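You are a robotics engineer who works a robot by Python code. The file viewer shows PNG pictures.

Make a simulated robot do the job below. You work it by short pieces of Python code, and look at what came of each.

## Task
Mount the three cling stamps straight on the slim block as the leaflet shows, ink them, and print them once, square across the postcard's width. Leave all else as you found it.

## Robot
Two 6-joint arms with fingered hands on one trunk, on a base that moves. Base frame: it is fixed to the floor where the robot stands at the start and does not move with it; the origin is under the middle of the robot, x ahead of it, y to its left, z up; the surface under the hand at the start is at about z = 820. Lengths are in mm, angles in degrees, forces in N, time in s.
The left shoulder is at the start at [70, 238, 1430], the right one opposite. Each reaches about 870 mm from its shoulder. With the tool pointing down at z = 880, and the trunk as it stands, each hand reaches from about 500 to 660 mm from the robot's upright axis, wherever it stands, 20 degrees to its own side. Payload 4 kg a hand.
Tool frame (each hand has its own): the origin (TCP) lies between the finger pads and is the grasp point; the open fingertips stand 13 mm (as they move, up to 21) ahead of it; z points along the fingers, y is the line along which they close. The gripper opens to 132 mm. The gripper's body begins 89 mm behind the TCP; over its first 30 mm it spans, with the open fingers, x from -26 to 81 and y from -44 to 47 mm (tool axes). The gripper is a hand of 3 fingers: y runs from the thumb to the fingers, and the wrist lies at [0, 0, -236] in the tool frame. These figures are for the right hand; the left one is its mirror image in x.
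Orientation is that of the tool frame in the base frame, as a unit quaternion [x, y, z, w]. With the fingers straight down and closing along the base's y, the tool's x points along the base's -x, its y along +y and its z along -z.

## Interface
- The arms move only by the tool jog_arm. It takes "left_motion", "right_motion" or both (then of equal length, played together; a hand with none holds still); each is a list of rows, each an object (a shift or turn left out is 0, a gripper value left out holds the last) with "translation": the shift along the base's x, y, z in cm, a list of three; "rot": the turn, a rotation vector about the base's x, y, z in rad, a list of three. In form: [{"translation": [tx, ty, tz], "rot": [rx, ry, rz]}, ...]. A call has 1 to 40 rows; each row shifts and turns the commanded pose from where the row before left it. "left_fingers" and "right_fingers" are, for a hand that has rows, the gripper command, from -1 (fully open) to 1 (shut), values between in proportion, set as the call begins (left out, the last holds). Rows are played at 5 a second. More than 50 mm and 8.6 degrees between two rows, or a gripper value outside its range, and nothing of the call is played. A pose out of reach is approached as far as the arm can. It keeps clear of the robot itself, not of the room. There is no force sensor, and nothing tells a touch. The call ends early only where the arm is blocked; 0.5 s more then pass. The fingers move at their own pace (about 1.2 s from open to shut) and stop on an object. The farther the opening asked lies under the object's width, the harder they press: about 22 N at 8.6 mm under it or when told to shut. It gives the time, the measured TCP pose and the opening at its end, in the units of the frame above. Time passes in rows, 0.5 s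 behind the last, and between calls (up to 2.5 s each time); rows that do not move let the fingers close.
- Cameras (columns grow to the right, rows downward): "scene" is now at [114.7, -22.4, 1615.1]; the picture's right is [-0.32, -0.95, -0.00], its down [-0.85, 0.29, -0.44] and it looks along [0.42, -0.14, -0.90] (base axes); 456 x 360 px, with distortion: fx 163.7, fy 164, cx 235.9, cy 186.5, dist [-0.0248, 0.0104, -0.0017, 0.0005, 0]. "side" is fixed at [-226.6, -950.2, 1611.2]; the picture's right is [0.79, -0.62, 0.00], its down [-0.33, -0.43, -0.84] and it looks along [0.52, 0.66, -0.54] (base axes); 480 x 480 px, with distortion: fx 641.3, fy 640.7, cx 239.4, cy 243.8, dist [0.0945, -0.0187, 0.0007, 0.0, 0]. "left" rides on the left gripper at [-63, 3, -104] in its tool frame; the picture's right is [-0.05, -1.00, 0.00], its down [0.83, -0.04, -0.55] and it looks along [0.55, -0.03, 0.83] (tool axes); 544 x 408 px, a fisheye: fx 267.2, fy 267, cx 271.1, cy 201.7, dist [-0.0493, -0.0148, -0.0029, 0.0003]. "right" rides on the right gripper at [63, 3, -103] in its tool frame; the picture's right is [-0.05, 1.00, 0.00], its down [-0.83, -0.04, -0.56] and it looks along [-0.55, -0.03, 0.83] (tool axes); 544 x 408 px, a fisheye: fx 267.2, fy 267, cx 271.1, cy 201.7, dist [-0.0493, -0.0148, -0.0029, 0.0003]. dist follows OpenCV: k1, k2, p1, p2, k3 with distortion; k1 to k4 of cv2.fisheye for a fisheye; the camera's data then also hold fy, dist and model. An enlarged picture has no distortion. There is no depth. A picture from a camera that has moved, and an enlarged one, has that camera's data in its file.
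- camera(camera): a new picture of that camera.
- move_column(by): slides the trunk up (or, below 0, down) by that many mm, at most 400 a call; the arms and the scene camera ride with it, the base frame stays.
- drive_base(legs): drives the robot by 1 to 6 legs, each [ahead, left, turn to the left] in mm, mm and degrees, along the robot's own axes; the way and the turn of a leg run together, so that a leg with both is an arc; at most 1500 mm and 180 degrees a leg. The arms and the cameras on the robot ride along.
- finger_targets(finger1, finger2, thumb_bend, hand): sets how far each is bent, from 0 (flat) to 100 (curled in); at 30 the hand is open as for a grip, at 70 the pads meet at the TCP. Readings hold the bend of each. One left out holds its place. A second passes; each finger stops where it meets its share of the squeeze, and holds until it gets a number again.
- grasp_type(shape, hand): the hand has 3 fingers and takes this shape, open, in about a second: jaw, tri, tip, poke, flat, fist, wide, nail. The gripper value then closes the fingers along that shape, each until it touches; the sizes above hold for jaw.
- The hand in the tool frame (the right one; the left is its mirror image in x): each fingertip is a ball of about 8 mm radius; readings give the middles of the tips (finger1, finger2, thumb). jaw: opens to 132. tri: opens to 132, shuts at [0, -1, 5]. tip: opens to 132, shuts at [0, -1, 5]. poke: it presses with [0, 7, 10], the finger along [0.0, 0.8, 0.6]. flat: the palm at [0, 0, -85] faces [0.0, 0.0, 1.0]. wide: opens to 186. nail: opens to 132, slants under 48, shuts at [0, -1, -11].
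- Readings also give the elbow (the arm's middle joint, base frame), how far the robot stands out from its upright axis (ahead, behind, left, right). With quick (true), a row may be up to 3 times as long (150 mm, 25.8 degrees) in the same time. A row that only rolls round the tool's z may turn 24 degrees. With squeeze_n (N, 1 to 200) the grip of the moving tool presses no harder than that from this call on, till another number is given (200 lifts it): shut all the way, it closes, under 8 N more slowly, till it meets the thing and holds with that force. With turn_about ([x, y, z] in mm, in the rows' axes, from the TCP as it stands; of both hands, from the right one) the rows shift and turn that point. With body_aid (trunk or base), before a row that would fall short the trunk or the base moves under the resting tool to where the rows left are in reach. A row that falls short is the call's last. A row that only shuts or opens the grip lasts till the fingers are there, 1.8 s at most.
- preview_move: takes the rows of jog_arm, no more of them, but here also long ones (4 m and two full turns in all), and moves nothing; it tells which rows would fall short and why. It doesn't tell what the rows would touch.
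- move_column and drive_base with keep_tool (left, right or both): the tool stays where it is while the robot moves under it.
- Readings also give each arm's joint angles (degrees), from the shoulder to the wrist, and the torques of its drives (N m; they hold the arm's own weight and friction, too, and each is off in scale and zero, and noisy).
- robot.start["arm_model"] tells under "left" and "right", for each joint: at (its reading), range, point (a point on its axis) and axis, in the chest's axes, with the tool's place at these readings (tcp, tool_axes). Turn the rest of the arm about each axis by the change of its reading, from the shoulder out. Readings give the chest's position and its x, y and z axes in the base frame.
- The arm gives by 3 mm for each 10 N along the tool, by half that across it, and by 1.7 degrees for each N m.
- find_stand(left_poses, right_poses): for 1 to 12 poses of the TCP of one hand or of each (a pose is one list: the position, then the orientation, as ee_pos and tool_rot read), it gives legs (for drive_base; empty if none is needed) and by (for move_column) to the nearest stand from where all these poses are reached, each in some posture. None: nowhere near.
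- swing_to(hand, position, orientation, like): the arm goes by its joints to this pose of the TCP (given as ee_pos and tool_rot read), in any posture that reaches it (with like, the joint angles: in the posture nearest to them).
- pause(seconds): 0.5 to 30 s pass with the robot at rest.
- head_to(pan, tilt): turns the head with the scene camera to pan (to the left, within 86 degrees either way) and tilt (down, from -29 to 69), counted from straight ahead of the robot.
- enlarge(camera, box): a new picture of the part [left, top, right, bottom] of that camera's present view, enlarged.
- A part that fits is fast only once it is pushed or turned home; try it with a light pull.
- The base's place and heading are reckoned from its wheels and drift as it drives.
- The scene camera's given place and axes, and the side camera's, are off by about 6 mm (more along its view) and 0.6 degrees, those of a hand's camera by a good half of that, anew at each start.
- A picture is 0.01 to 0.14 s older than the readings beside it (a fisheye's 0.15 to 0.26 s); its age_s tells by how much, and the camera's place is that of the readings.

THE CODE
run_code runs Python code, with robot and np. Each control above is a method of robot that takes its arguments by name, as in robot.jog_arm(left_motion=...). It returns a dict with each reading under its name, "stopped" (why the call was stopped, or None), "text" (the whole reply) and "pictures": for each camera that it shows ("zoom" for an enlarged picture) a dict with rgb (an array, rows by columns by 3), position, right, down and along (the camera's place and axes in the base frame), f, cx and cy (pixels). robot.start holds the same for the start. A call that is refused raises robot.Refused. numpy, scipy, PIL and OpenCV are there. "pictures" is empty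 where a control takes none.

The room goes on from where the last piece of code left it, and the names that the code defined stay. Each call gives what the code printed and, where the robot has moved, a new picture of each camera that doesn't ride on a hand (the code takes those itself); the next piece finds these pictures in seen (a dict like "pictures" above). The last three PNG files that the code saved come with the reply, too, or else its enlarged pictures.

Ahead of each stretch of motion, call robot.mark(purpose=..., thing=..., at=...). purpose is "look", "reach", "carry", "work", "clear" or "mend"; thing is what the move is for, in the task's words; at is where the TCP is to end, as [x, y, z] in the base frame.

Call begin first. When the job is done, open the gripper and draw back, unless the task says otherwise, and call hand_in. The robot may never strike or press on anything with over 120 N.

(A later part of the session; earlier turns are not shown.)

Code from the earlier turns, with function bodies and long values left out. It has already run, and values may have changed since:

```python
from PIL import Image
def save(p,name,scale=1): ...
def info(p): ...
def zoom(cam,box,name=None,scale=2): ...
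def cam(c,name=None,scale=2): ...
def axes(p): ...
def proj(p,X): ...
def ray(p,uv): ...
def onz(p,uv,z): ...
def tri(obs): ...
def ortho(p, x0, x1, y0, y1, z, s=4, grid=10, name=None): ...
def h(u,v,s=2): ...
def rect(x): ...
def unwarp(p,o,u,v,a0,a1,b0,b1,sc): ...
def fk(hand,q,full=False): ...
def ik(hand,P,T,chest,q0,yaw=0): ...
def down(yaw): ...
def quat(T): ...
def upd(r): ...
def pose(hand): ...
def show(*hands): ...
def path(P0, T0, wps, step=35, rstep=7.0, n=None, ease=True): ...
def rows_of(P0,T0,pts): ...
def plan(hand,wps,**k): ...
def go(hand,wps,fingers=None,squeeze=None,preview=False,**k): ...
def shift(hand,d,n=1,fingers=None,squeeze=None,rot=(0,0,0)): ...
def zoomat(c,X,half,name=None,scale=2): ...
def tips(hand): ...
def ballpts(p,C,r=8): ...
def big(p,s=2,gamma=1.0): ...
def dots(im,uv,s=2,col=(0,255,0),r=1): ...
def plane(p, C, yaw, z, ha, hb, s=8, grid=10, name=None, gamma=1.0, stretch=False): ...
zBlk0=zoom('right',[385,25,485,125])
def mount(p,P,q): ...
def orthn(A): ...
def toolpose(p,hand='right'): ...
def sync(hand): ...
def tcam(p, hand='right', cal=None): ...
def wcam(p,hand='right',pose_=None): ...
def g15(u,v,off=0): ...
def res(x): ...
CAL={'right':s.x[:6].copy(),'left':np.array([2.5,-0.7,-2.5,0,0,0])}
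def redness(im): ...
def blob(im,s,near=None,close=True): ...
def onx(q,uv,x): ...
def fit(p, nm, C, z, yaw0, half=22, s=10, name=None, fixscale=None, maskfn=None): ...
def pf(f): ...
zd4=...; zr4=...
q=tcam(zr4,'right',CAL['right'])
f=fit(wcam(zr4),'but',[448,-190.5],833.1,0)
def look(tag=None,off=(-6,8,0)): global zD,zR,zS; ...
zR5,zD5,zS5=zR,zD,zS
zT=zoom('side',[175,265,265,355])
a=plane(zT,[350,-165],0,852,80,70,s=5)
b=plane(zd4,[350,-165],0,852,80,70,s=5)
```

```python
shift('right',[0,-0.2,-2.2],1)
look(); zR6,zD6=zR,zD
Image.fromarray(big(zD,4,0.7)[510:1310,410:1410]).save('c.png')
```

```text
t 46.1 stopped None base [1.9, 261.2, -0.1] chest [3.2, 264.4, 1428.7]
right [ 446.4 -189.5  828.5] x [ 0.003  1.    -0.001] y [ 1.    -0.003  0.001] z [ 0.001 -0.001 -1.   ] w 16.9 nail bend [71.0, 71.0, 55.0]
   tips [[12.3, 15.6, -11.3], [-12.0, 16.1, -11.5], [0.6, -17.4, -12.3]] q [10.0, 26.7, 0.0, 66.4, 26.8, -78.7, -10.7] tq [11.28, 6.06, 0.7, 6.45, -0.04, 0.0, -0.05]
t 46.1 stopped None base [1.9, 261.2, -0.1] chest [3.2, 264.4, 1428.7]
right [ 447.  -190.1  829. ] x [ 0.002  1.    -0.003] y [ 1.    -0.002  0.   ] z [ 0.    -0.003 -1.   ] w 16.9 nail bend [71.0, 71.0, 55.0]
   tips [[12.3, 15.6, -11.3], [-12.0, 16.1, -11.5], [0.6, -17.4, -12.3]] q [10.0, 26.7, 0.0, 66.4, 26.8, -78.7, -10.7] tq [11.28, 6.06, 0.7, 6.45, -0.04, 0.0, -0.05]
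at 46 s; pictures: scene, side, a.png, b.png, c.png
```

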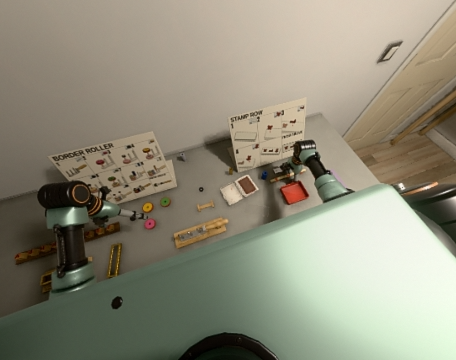

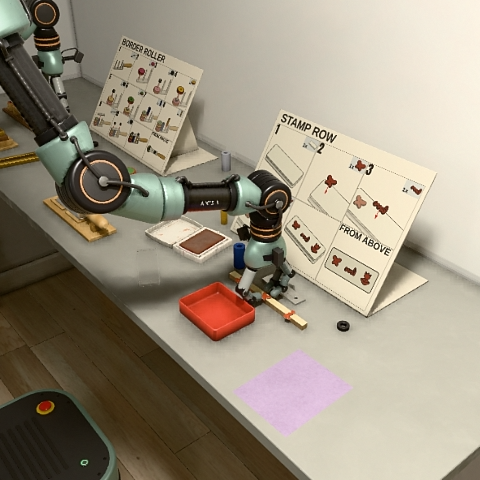

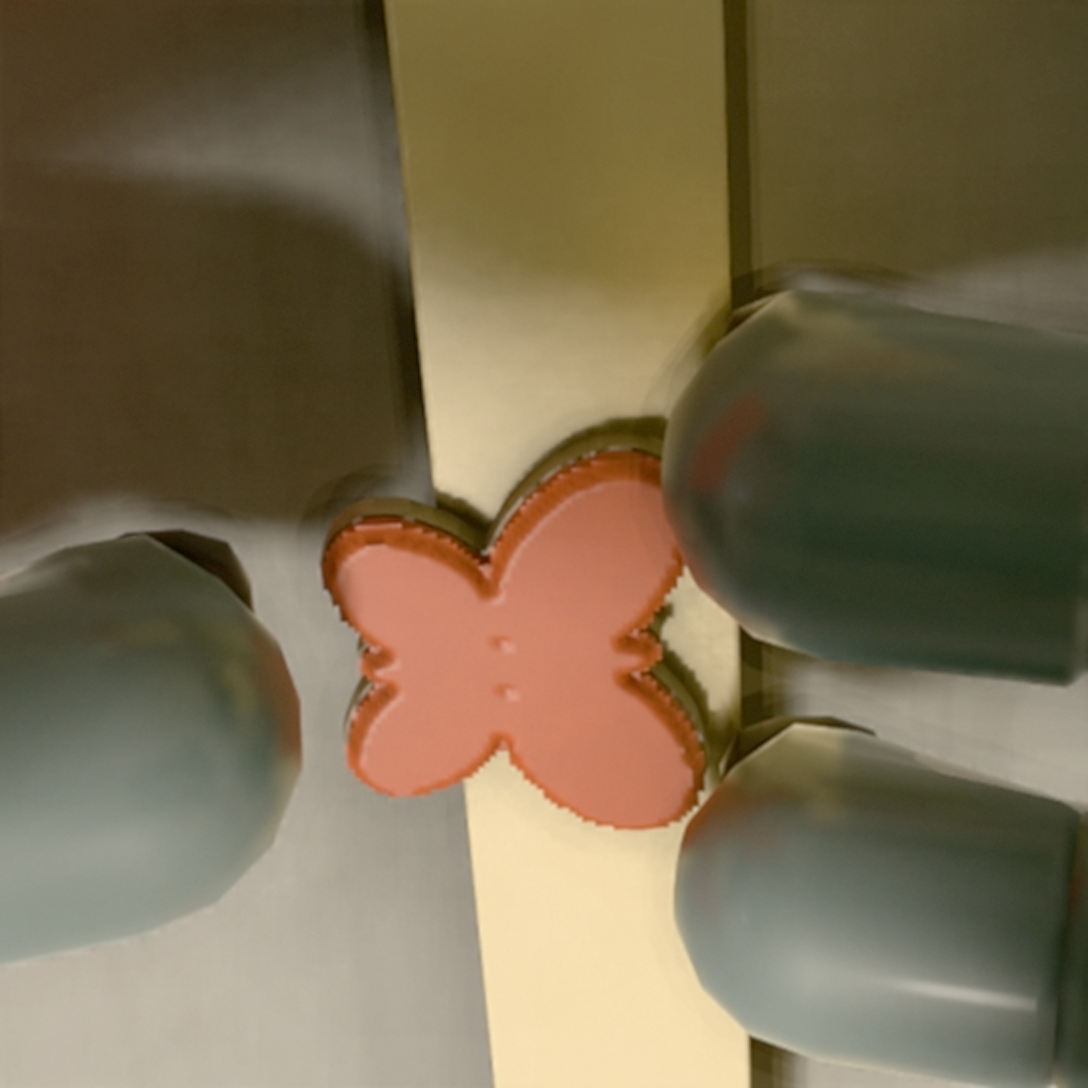

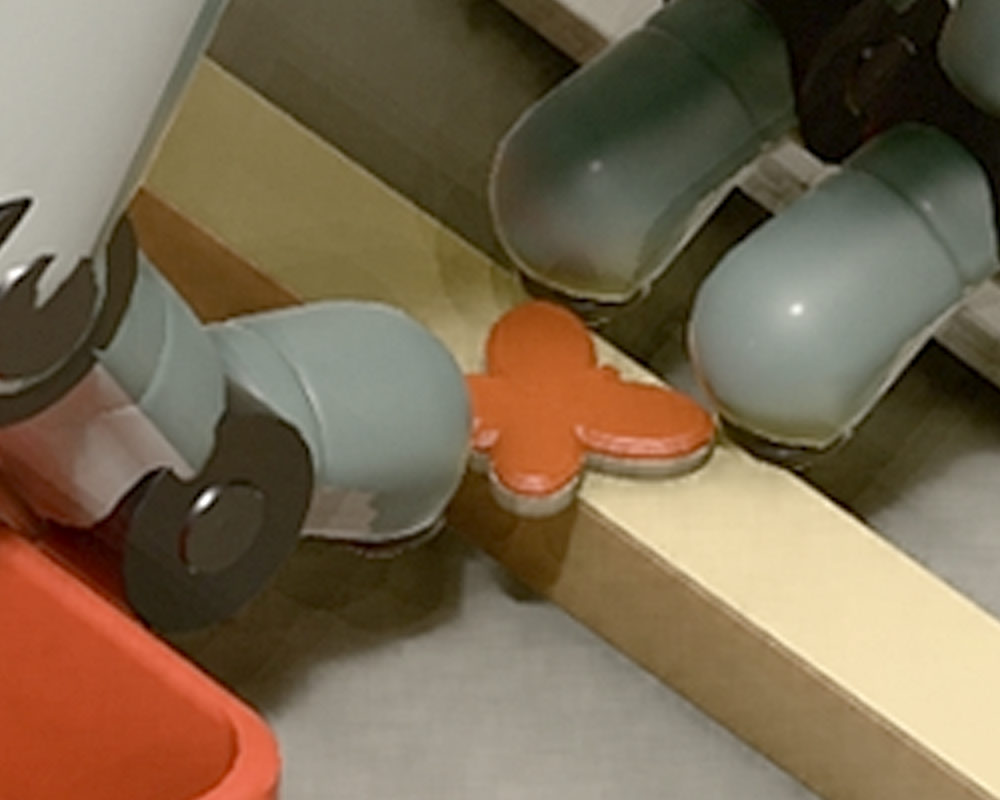

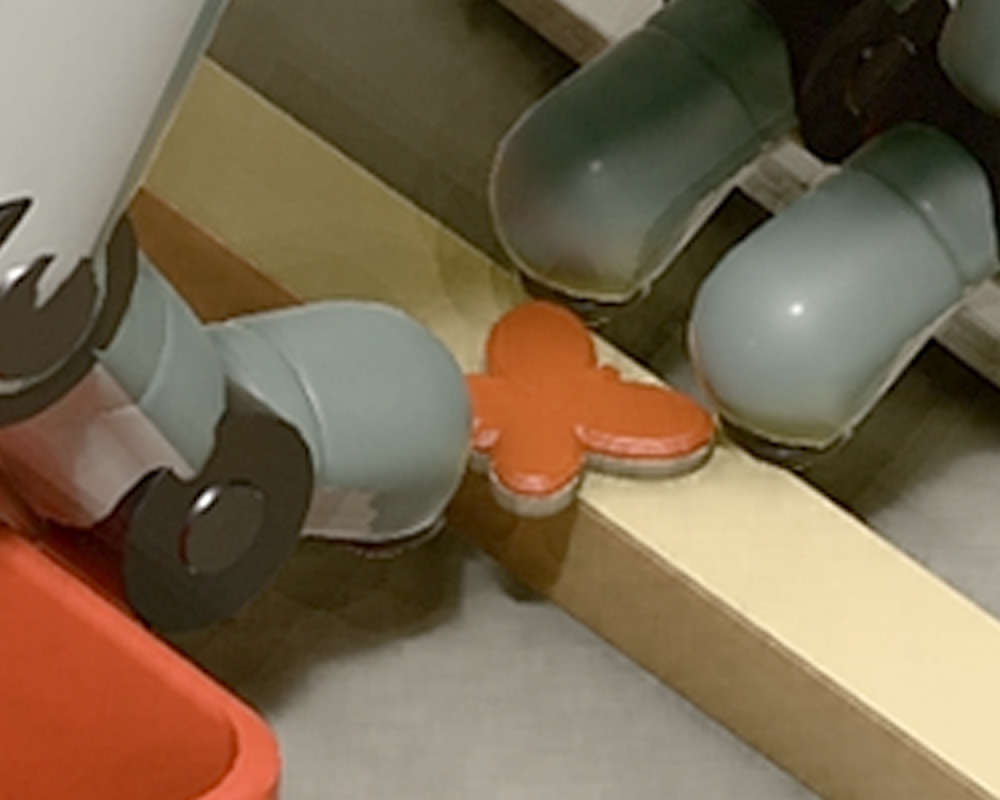

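```python
f=fit(wcam(zR6),'but',[448,-190.5],833.4,0); print(pf(f))
dy=float(np.clip(f['c'][1]-pose('right')[0][1],-1,1)); print(dy)
if abs(dy)>0.5: shift('right',[0,dy,0],1)
shift('right',[0,0,0],1,fingers=1,squeeze=5)
look(); zR7,zD7=zR,zD
```

```text
([447.8, -191.86], np.float64(0.3), np.float64(0.993), 0.16)
-1.0
t 46.5 stopped None base [1.9, 261.2, -0.1] chest [3.1, 264.4, 1428.7]
right [ 446.6 -189.6  827.9] x [ 0.003  1.    -0.001] y [ 1.    -0.003 -0.001] z [-0.001 -0.001 -1.   ] w 16.9 nail bend [71.0, 71.0, 55.0]
   tips [[12.3, 15.6, -11.3], [-12.0, 16.1, -11.5], [0.6, -17.4, -12.3]] q [10.3, 26.7, 0.0, 66.1, 26.7, -78.7, -10.8] tq [11.34, 6.3, 1.12, 6.33, -0.07, -0.02, -0.02]
t 47.6 stopped None base [1.9, 261.2, -0.1] chest [3.2, 264.4, 1428.7]
right [ 448.4 -189.9  830. ] x [ 0.003  1.    -0.001] y [ 1.    -0.003  0.001] z [ 0.001 -0.001 -1.   ] w 13.2 nail bend [71.0, 72.0, 56.0]
   tips [[11.9, 14.8, -10.5], [-11.7, 14.6, -10.7], [-1.0, -14.9, -11.8]] q [10.3, 26.7, 0.0, 66.2, 26.7, -78.7, -10.8] tq [9.24, 6.72, 0.88, 5.82, -0.01, -0.26, 0.01]
t 47.6 stopped None base [1.9, 261.2, -0.1] chest [3.2, 264.4, 1428.7]
right [ 448.4 -189.5  829.3] x [ 0.002  1.    -0.001] y [ 1.    -0.002  0.001] z [ 0.001 -0.001 -1.   ] w 13.2 nail bend [71.0, 72.0, 56.0]
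   tips [[11.9, 14.8, -10.5], [-11.7, 14.6, -10.7], [-1.0, -14.9, -11.8]] q [10.3, 26.7, 0.0, 66.2, 26.7, -78.7, -10.8] tq [9.24, 6.72, 0.88, 5.82, -0.01, -0.26, 0.01]
at 48 s; pictures: scene, side, a.png, b.png
```

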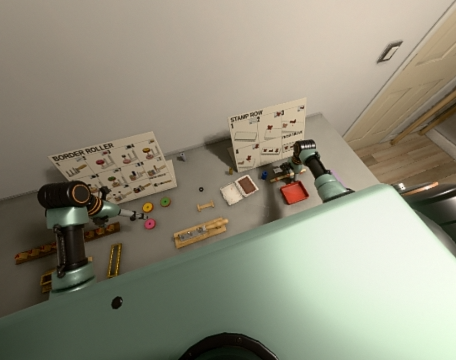

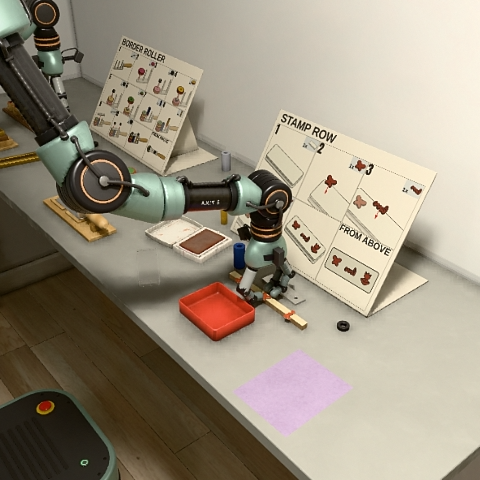

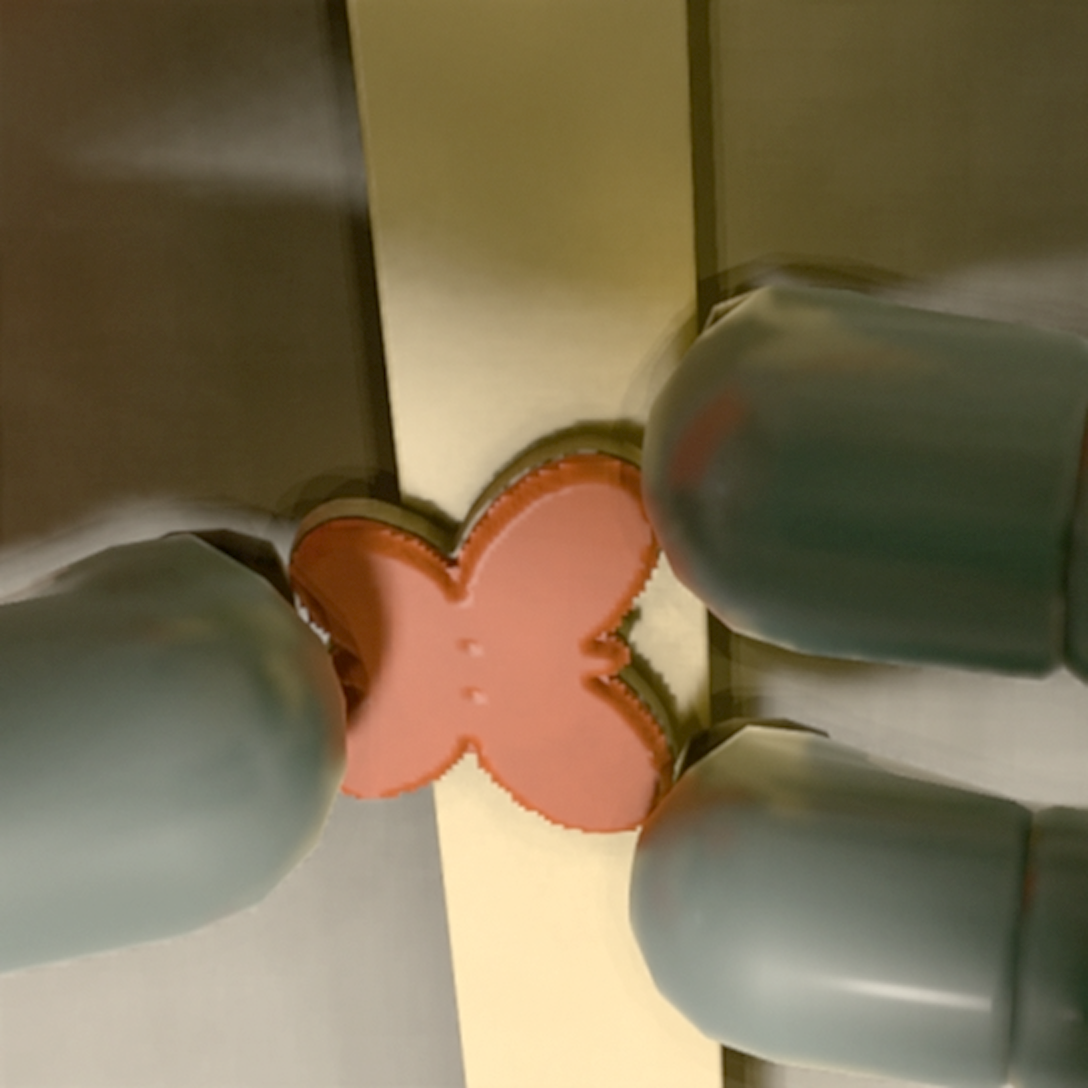

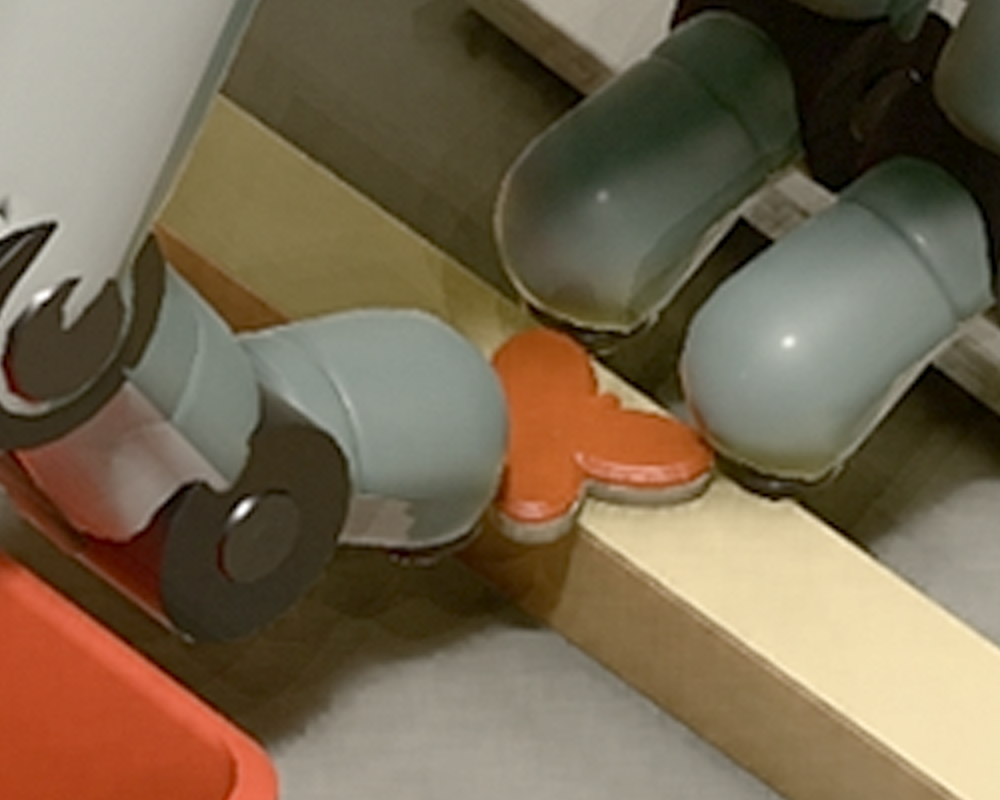

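```python
robot.mark(purpose='carry',thing='butterfly stamp',at=[340,88,836])
upd(robot.jog_arm(right_motion=[{'translation':[0,0,0.12]},{},{}]))
look(); zR8,zD8=zR,zD
```

```text
t 49.0 stopped None base [1.9, 261.2, -0.2] chest [3.0, 264.3, 1428.7]
right [ 449.4 -188.6  830.4] x [ 0.002  1.    -0.002] y [ 1.    -0.002  0.003] z [ 0.003 -0.002 -1.   ] w 11.6 nail bend [72.0, 72.0, 57.0]
   tips [[12.4, 14.1, -10.9], [-11.7, 14.6, -10.7], [-1.0, -14.9, -11.8]] q [10.3, 26.6, 0.0, 66.3, 26.7, -78.9, -10.7] tq [11.67, 5.82, 0.41, 6.56, -0.03, -0.02, 0.06]
at 49 s; pictures: scene, side, a.png, b.png
```

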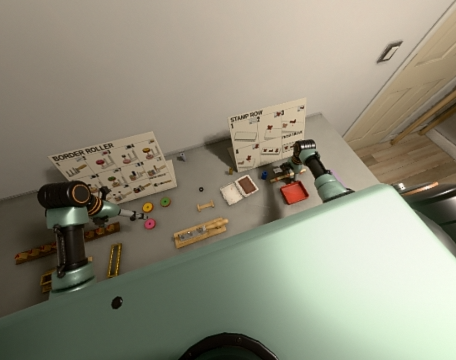

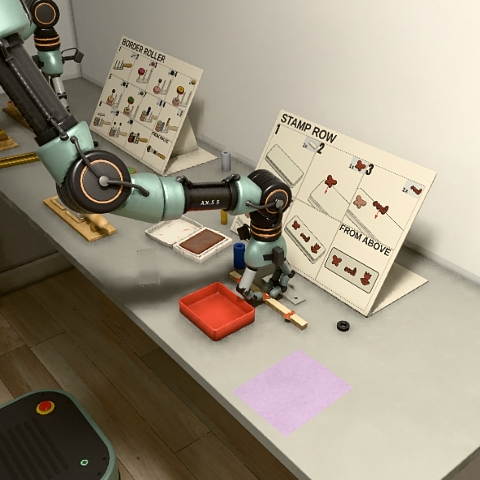

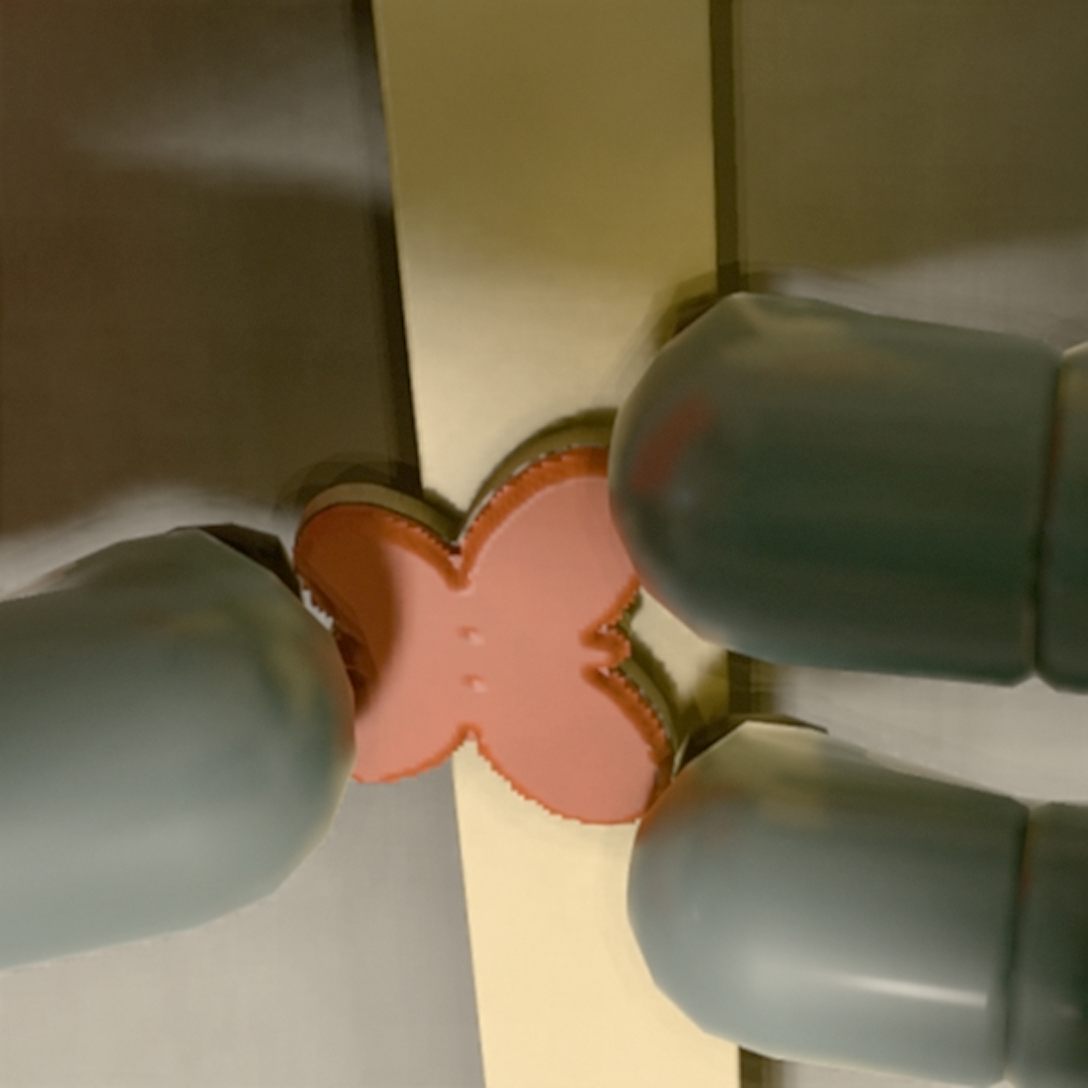

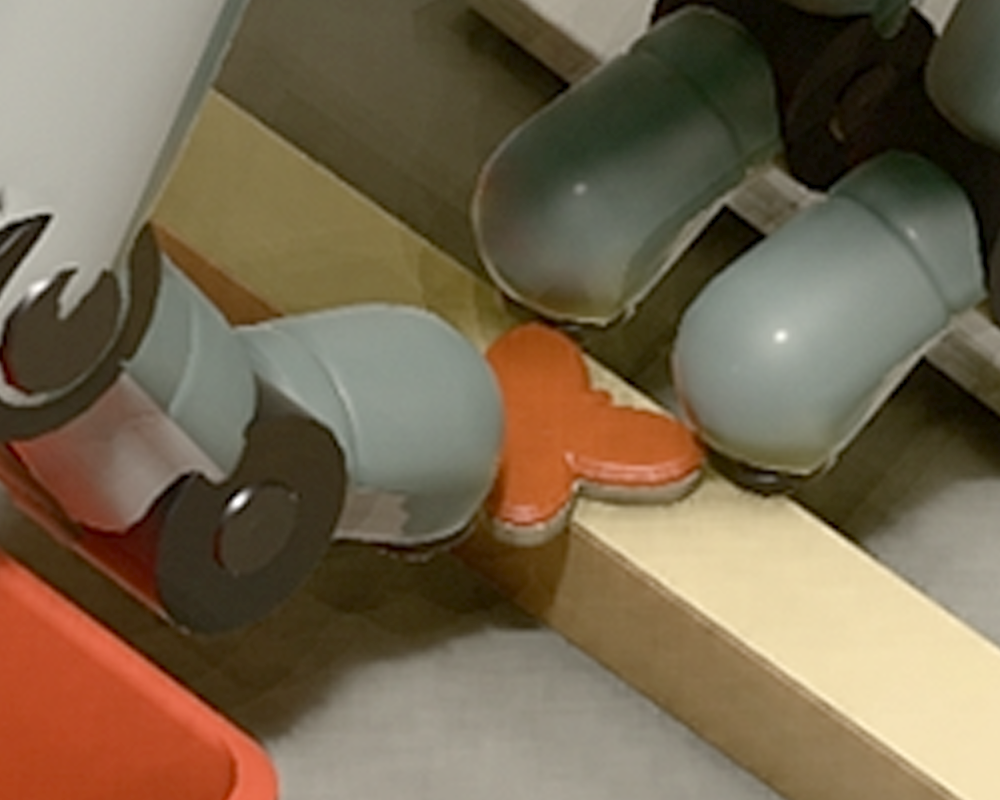

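```python
shift('right',[0,0,32],4)
look(); zR9,zD9=zR,zD
P,T=pose('right')
for dz in (3,4.5,6): 
    f=fit(wcam(zR9),'but',P[:2],P[2]+dz,0); print(dz,pf(f),np.round(f['c']-P[:2],2))
Image.fromarray(f['im']).save('c.png')
```

```text
t 50.8 stopped None base [1.9, 261.2, -0.1] chest [3.1, 264.3, 1428.7]
right [ 445.9 -189.3  860.6] x [ 0.003  1.    -0.001] y [ 1.    -0.003  0.001] z [ 0.001 -0.001 -1.   ] w 11.6 nail bend [72.0, 72.0, 57.0]
   tips [[12.4, 14.1, -10.9], [-11.7, 14.6, -10.7], [-1.0, -14.9, -11.8]] q [8.3, 29.3, 0.0, 73.7, 29.1, -83.9, -8.0] tq [10.17, 7.39, 0.6, 6.68, 0.09, 0.07, -0.01]
t 50.8 stopped None base [1.9, 261.2, -0.1] chest [3.1, 264.3, 1428.7]
right [ 446.7 -191.4  862.5] x [ 0.002  1.    -0.003] y [ 1.    -0.002  0.001] z [ 0.001 -0.003 -1.   ] w 11.6 nail bend [72.0, 72.0, 57.0]
   tips [[12.4, 14.1, -10.9], [-11.7, 14.6, -10.7], [-1.0, -14.9, -11.8]] q [8.3, 29.3, 0.0, 73.7, 29.1, -83.9, -8.0] tq [10.17, 7.39, 0.6, 6.68, 0.09, 0.07, -0.01]
3 ([446.08, -193.53], np.float64(-1.3), np.float64(1.005), 0.24) [-0.62 -2.13]
4.5 ([446.18, -192.5], np.float64(-1.3), np.float64(0.992), 0.24) [-0.52 -1.1 ]
6 ([446.2, -191.48], np.float64(-1.5), np.float64(0.971), 0.19) [-0.5  -0.08]
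at 51 s; pictures: scene, side, a.png, b.png, c.png
```

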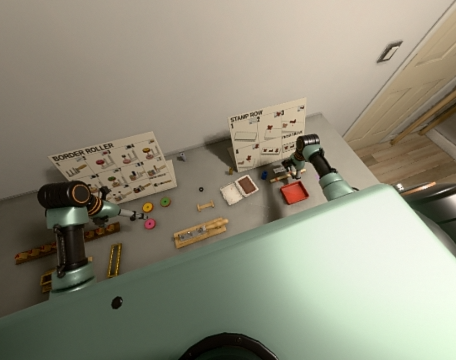

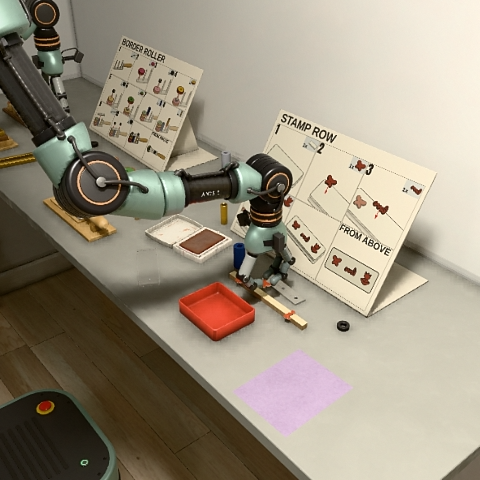

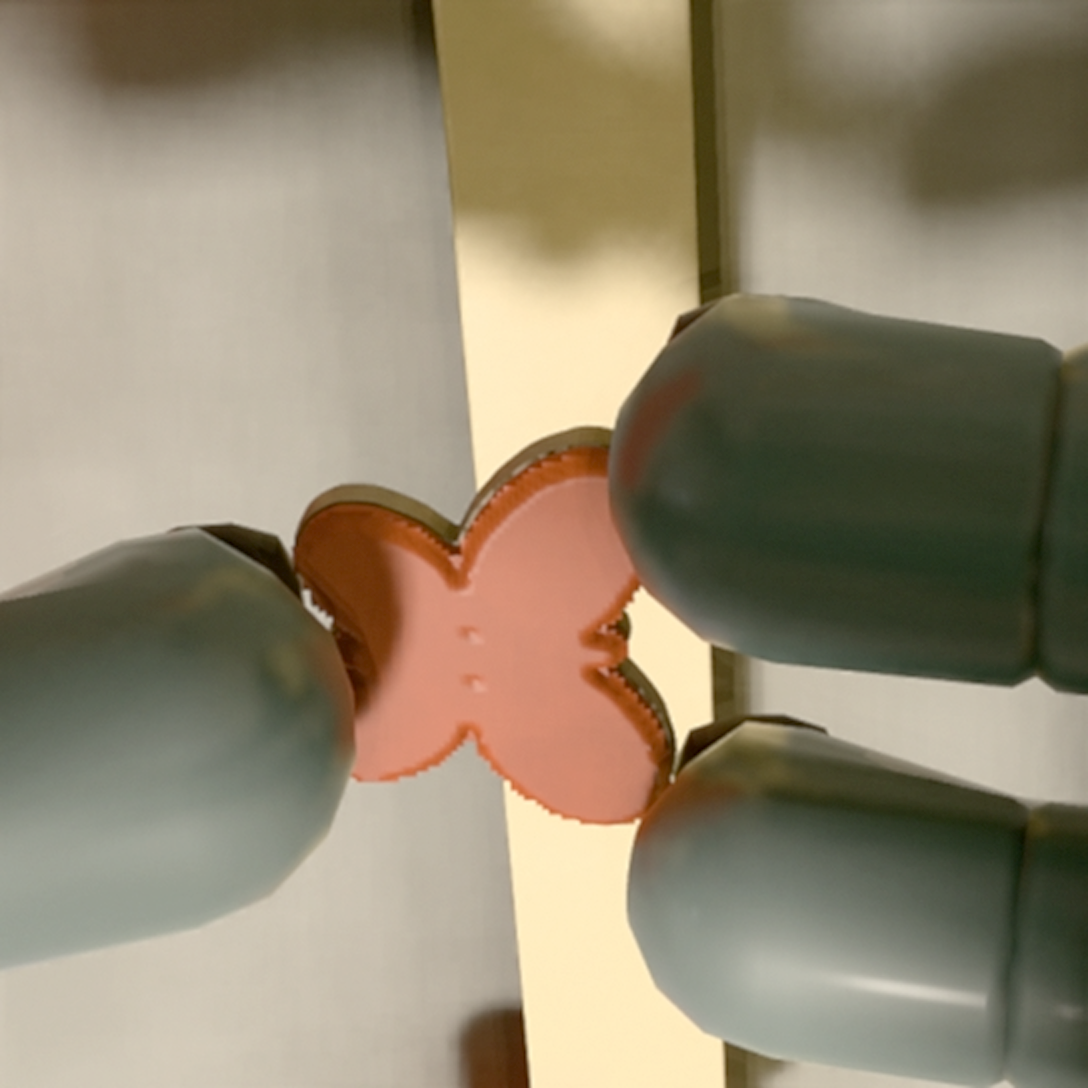

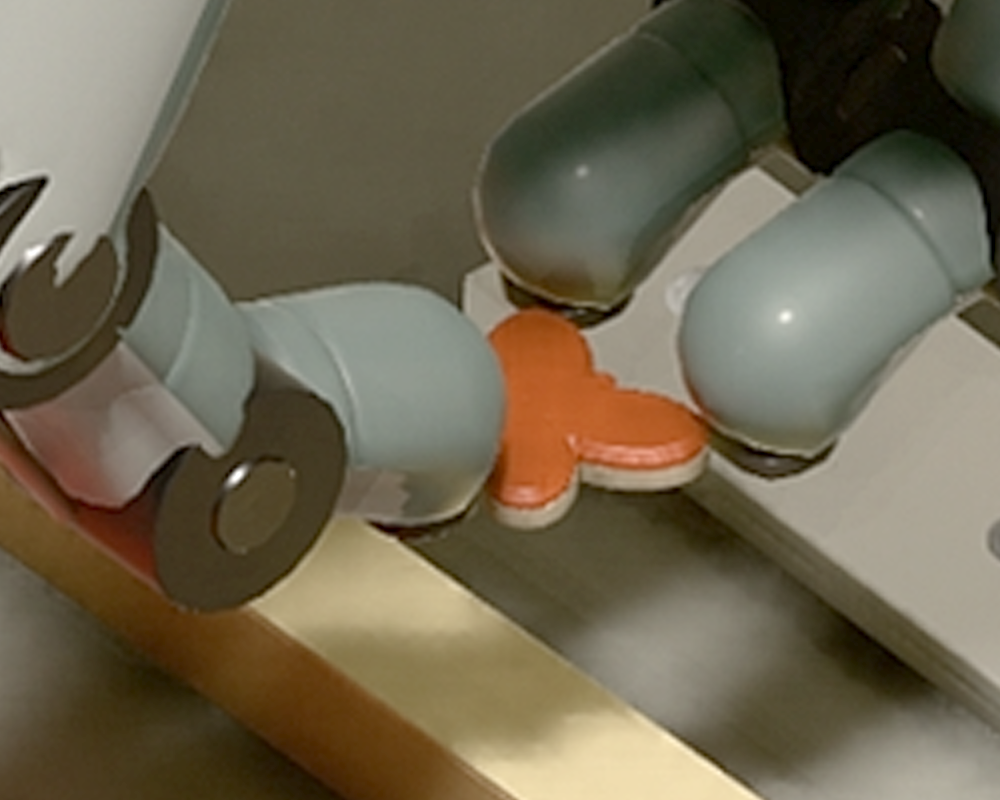

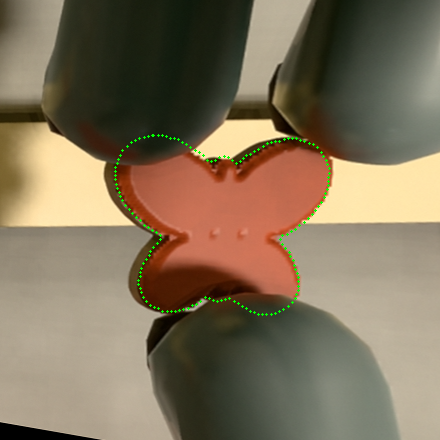

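```python
plane(wcam(zBlk0),[320,52],-30,835,85,45,s=7,name='c.png',stretch=True)
def uvdir(yaw):
    a=np.radians(yaw); return np.array([np.sin(a),-np.cos(a)]),np.array([np.cos(a),np.sin(a)])
U,V=uvdir(-29.6); tgt=np.array([320,50])-39*U; print(tgt)
W=[([435,-170,893],down(-92)),([375,-20,897],down(-108)),([tgt[0],tgt[1],868],down(-118.2)),([tgt[0],tgt[1],836],None)]
r=go('right',W,preview=True)
```

```text
[339.2637328   83.91030225]
12 rows: right hand would fall short: row 10 (row 10: the arm would meet the robot's body; short by 21.0 mm and 3.0 degrees; the last pose is in reach with the trunk moved by 50.0 mm; with body_aid the robot looks for a place from which the rows are in reach)
right fingertips at the last pose, as now bent (base frame): [[357.0, 89.0, 846.0], [346.0, 68.0, 846.0], [326.0, 92.0, 847.0]]
at 51 s; pictures: scene, side, c.png
```

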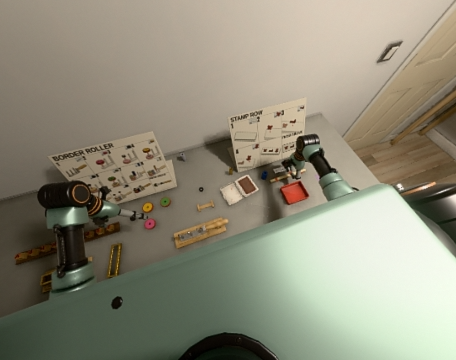

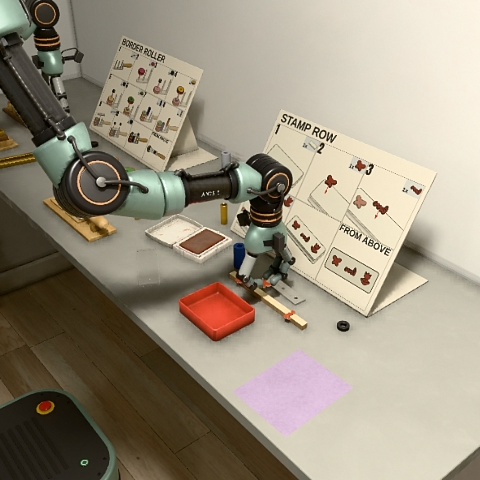

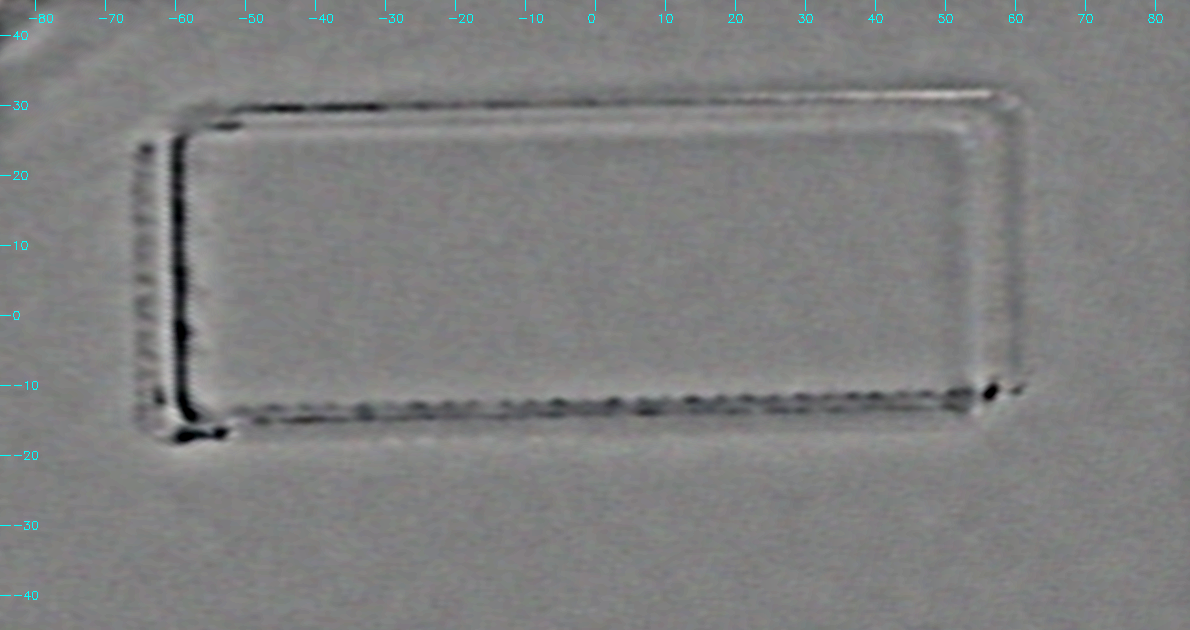

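```python
U,V=uvdir(-29.2); tgt=np.array([328,53])-39*U; print(tgt)
for z in (836,848,860,875):
    W=[([435,-170,893],down(-92)),([380,-40,890],down(-106)),([tgt[0]+3,tgt[1]-35,z+15],down(-116)),([tgt[0],tgt[1],z],down(-117.8))]
    r=robot.preview_move(right_motion=plan('right',W)); print(z,r['text'].split('\n')[0])
```

```text
[347.02652671  87.04396101]
836 right hand would fall short: row 11 (row 11: the arm would meet the robot's body; short by 13.0 mm and 1.0 degrees; no clear posture reaches the last pose from here; it does with the base 71.0 mm ahead and 71.0 to the left; it does with the tool turned by [7.0, 13.0, 0.0] degrees about the base axes; with body_aid the robot looks for a place from which the rows are in reach)
848 right hand would fall short: row 10, 11 (row 10: the arm would meet the robot's body; short by 4.0 mm and 0.0 degrees; no clear posture reaches the last pose from here; it does with the base 71.0 mm ahead and 71.0 to the left; it does with the tool turned by [7.0, 13.0, 0.0] degrees about the base axes; with body_aid the robot looks for a place from which the rows are in reach)
860 right hand would fall short: row 10, 11 (row 10: the arm would meet the robot's body; short by 6.0 mm and 0.0 degrees; no clear posture reaches the last pose from here; it does with the base 71.0 mm ahead and 71.0 to the left; it does with the tool turned by [7.0, 13.0, 0.0] degrees about the base axes; with body_aid the robot looks for a place from which the rows are in reach)
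875 right hand would fall short: row 10, 11 (row 10: the arm would meet the robot's body; short by 9.0 mm and 0.0 degrees; no clear posture reaches the last pose from here; it does with the base 71.0 mm ahead and 71.0 to the left; it does with the tool turned by [7.0, 13.0, 0.0] degrees about the base axes; with body_aid the robot looks for a place from which the rows are in reach)
at 51 s; pictures: scene, side
```

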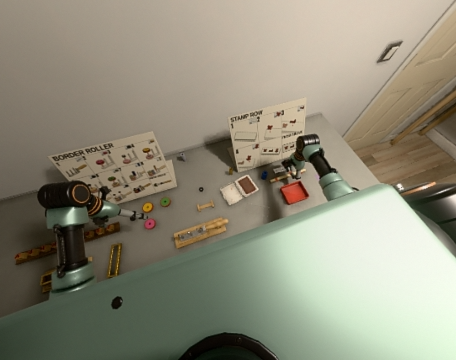

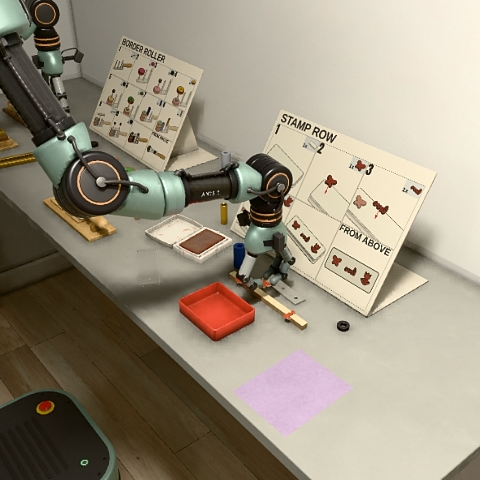

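```python
upd(robot.drive_base(legs=[[12,46,0]])); sync('right'); show('right')
P,T=pose('right')
W=[([P[0]-25,P[1]+20,890],down(-94)),([375,-10,890],down(-108)),([tgt[0]+1,tgt[1]-8,866],down(-117)),([tgt[0],tgt[1],852],down(-117.8))]
r=go('right',W,preview=True,step=30)
if 'fall short' not in r['text']:
    go('right',W,step=30)
    p10=sync('right'); show('right'); save(p10,'a.png',2)
    zK1=zoomat('right',[332,58,835],125,'b.png')
    plane(wcam(zK1),[328,53],-29.2,835,85,45,s=7,name='c.png',stretch=True)
```

```text
t 52.4 stopped None base [9.7, 310.9, -0.4] chest [16.0, 314.7, 1430.7]
right [ 458.8 -142.6  861.1] x [ 0.003  1.    -0.004] y [ 1.    -0.003 -0.   ] z [-0.    -0.004 -1.   ] w 11.7 nail bend [72.0, 72.0, 57.0]
   tips [[12.4, 14.1, -10.9], [-11.7, 14.6, -10.7], [-1.0, -14.9, -11.8]] q [8.3, 29.3, 0.0, 73.7, 29.1, -83.9, -8.0] tq [9.81, 7.88, 0.81, 6.98, 0.01, -0.04, 0.08]
11 rows: every row is in reach
right fingertips at the last pose, as now bent (base frame): [[365.0, 90.0, 863.0], [354.0, 69.0, 863.0], [334.0, 93.0, 864.0]]
t 55.0 stopped None base [9.6, 310.6, -0.4] chest [14.2, 310.5, 1429.7]
right [345.3  88.4 853. ] x [0.461 0.887 0.002] y [ 0.887 -0.461  0.004] z [ 0.004  0.    -1.   ] w 11.6 nail bend [72.0, 72.0, 57.0]
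   tips [[12.4, 14.1, -10.9], [-11.7, 14.6, -10.7], [-1.0, -14.9, -11.8]] q [-14.9, -3.7, 0.0, 106.1, -3.6, -90.9, 26.3] tq [3.69, -0.89, 0.95, 7.33, -0.02, 0.04, -0.05]
t 55.0 stopped None base [9.6, 310.6, -0.4] chest [14.2, 310.5, 1429.7]
right [345.6  87.7 853. ] x [ 0.464  0.886 -0.001] y [ 0.886 -0.464  0.003] z [ 0.002 -0.003 -1.   ] w 11.6 nail bend [72.0, 72.0, 57.0]
   tips [[12.4, 14.1, -10.9], [-11.7, 14.6, -10.7], [-1.0, -14.9, -11.8]] q [-14.9, -3.7, 0.0, 106.1, -3.6, -90.9, 26.3] tq [3.69, -0.89, 0.95, 7.33, -0.02, 0.04, -0.05]
at 55 s; pictures: scene, side, a.png, b.png, c.png
```

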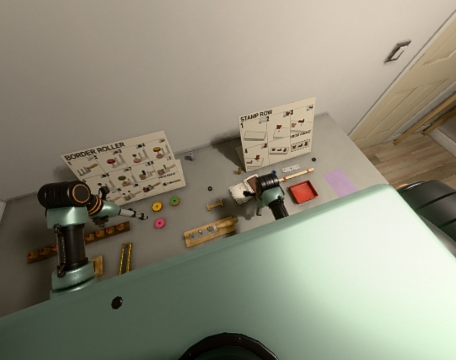

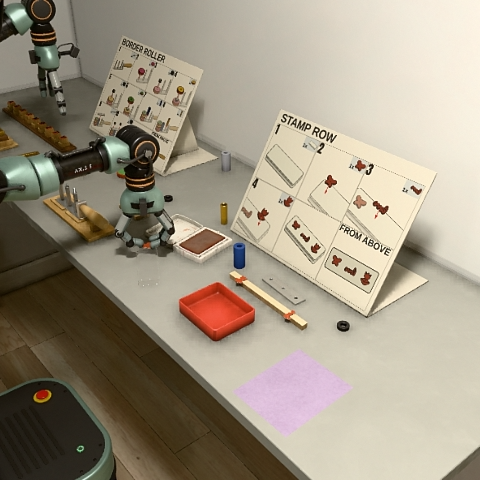

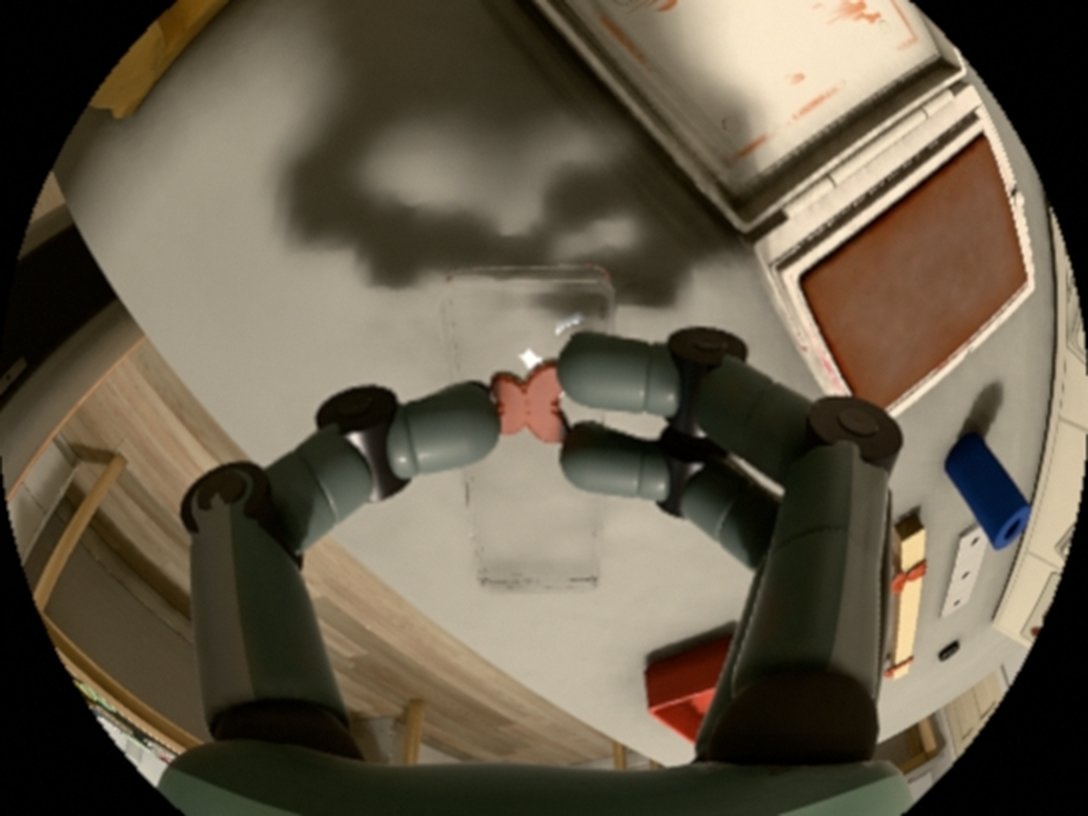

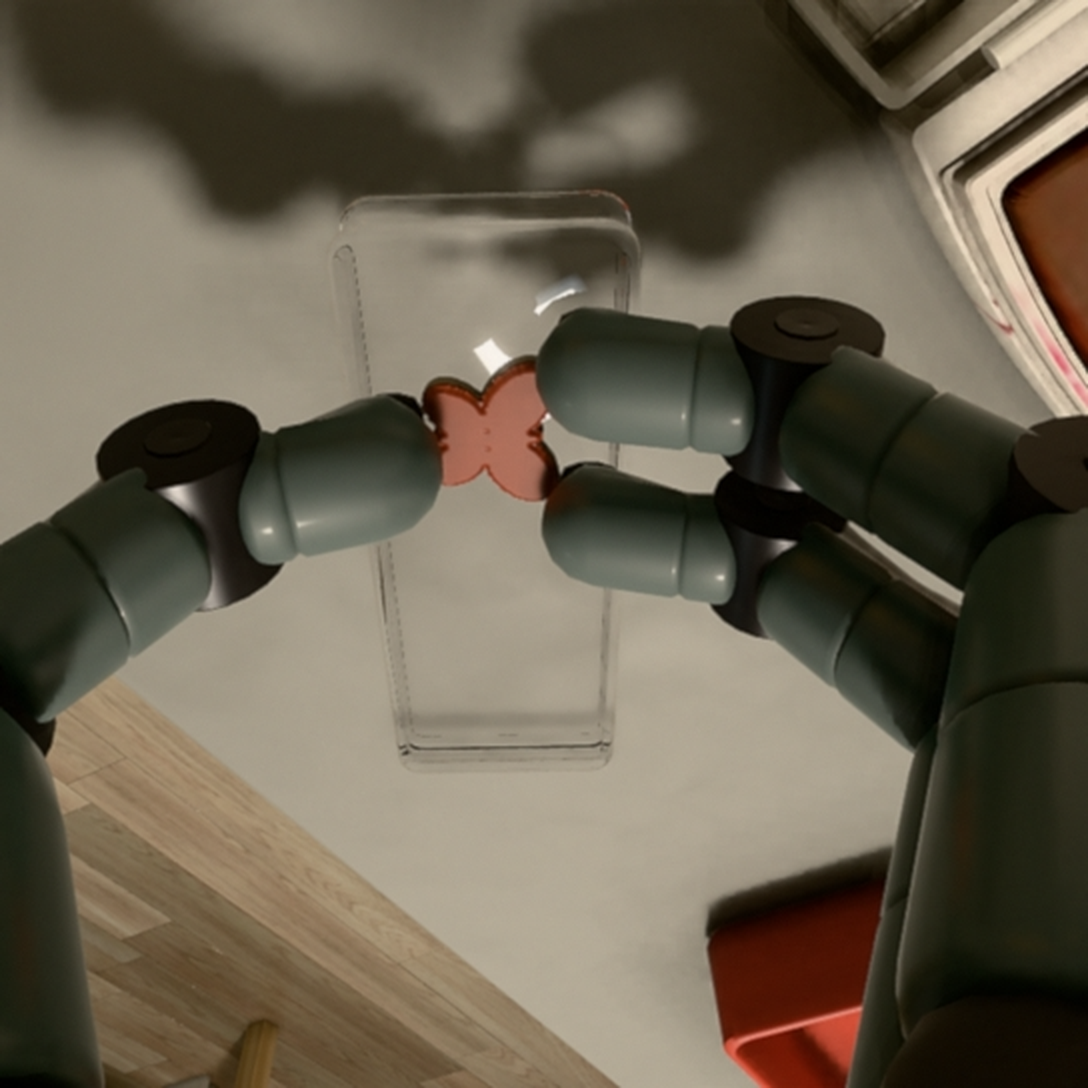

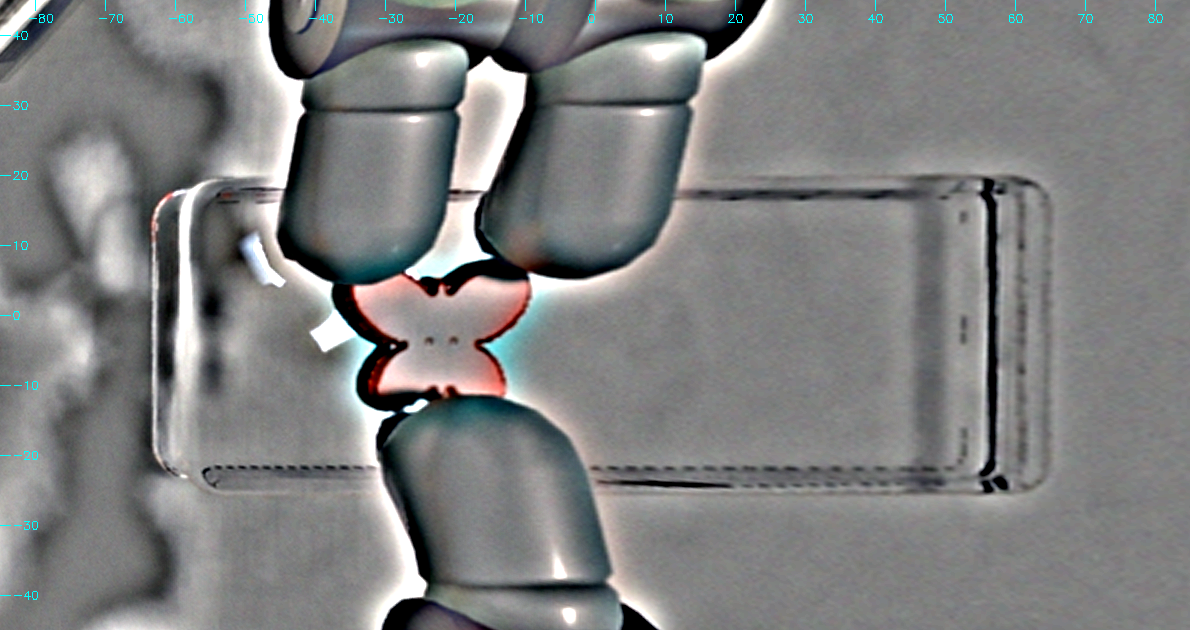

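```python
BY=-29.1; U,V=uvdir(BY); BC=np.array([328,53])+2.1*U-2.7*V; print(BC)
look(); P,T=pose('right')
f=fit(wcam(zR),'but',P[:2],P[2]+5.5,-29); print(pf(f), (f['c']-BC)@U,(f['c']-BC)@V)
def yawof(T): return np.degrees(np.arctan2(-T[0,1],T[1,1]))
tg=BC-39*U; d=tg-f['c']; dyaw=BY-f['yaw']; print(d,dyaw,yawof(T))
robot.mark(purpose='carry',thing='butterfly stamp',at=[P[0]+d[0],P[1]+d[1],834])
go('right',[([P[0]+d[0],P[1]+d[1],843],down(yawof(T)+dyaw)),([P[0]+d[0],P[1]+d[1],838],None)],step=5)
look(); P,T=pose('right'); zR11,zD11=zR,zD
f=fit(wcam(zR),'but',P[:2],P[2]+5.5,-29); print(pf(f), (f['c']-BC)@U,(f['c']-BC)@V)
zK2=zoomat('right',[332,58,835],135)
plane(wcam(zK2),BC,BY,835,85,45,s=7,name='c.png',stretch=True);
```

```text
[324.6195107   52.47818386]
t 55.0 stopped None base [9.6, 310.6, -0.4] chest [14.2, 310.5, 1429.7]
right [345.6  87.7 853. ] x [ 0.464  0.886 -0.001] y [ 0.886 -0.464  0.003] z [ 0.002 -0.003 -1.   ] w 11.6 nail bend [72.0, 72.0, 57.0]
   tips [[12.4, 14.1, -10.9], [-11.7, 14.6, -10.7], [-1.0, -14.9, -11.8]] q [-14.9, -3.7, 0.0, 106.1, -3.6, -90.9, 26.3] tq [3.69, -0.89, 0.95, 7.33, -0.02, 0.04, -0.05]
([346.43, 89.53], np.float64(-38.0), np.float64(0.843), 1.49) -42.97680854332864 1.0355258323806604
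[-2.8388764  -2.97121199] 8.898093876610154 -117.61792644988407
t 56.2 stopped None base [9.6, 310.6, -0.4] chest [14.2, 310.5, 1429.7]
right [343.9  82.6 836.9] x [0.325 0.946 0.003] y [ 0.946 -0.325 -0.   ] z [ 0.     0.003 -1.   ] w 11.8 nail bend [72.0, 72.0, 57.0]
   tips [[12.4, 14.1, -10.9], [-11.7, 14.6, -10.7], [-1.0, -14.9, -11.8]] q [-14.8, -2.4, 0.0, 103.4, -2.2, -88.5, 18.2] tq [3.5, -0.03, 0.75, 7.99, 0.09, 0.04, 0.19]
t 56.2 stopped None base [9.6, 310.6, -0.4] chest [14.2, 310.5, 1429.7]
right [344.8  82.9 838.8] x [ 0.325  0.946 -0.001] y [ 0.946 -0.325  0.   ] z [-0.    -0.001 -1.   ] w 11.8 nail bend [72.0, 72.0, 57.0]
   tips [[12.4, 14.1, -10.9], [-11.7, 14.6, -10.7], [-1.0, -14.9, -11.8]] q [-14.8, -2.4, 0.0, 103.4, -2.2, -88.5, 18.2] tq [3.5, -0.03, 0.75, 7.99, 0.09, 0.04, 0.19]
([345.71, 80.1], np.float64(-18.5), np.float64(1.23), 0.51) -34.39151100323741 4.995734815056013
at 56 s; pictures: scene, side, a.png, b.png, c.png
```

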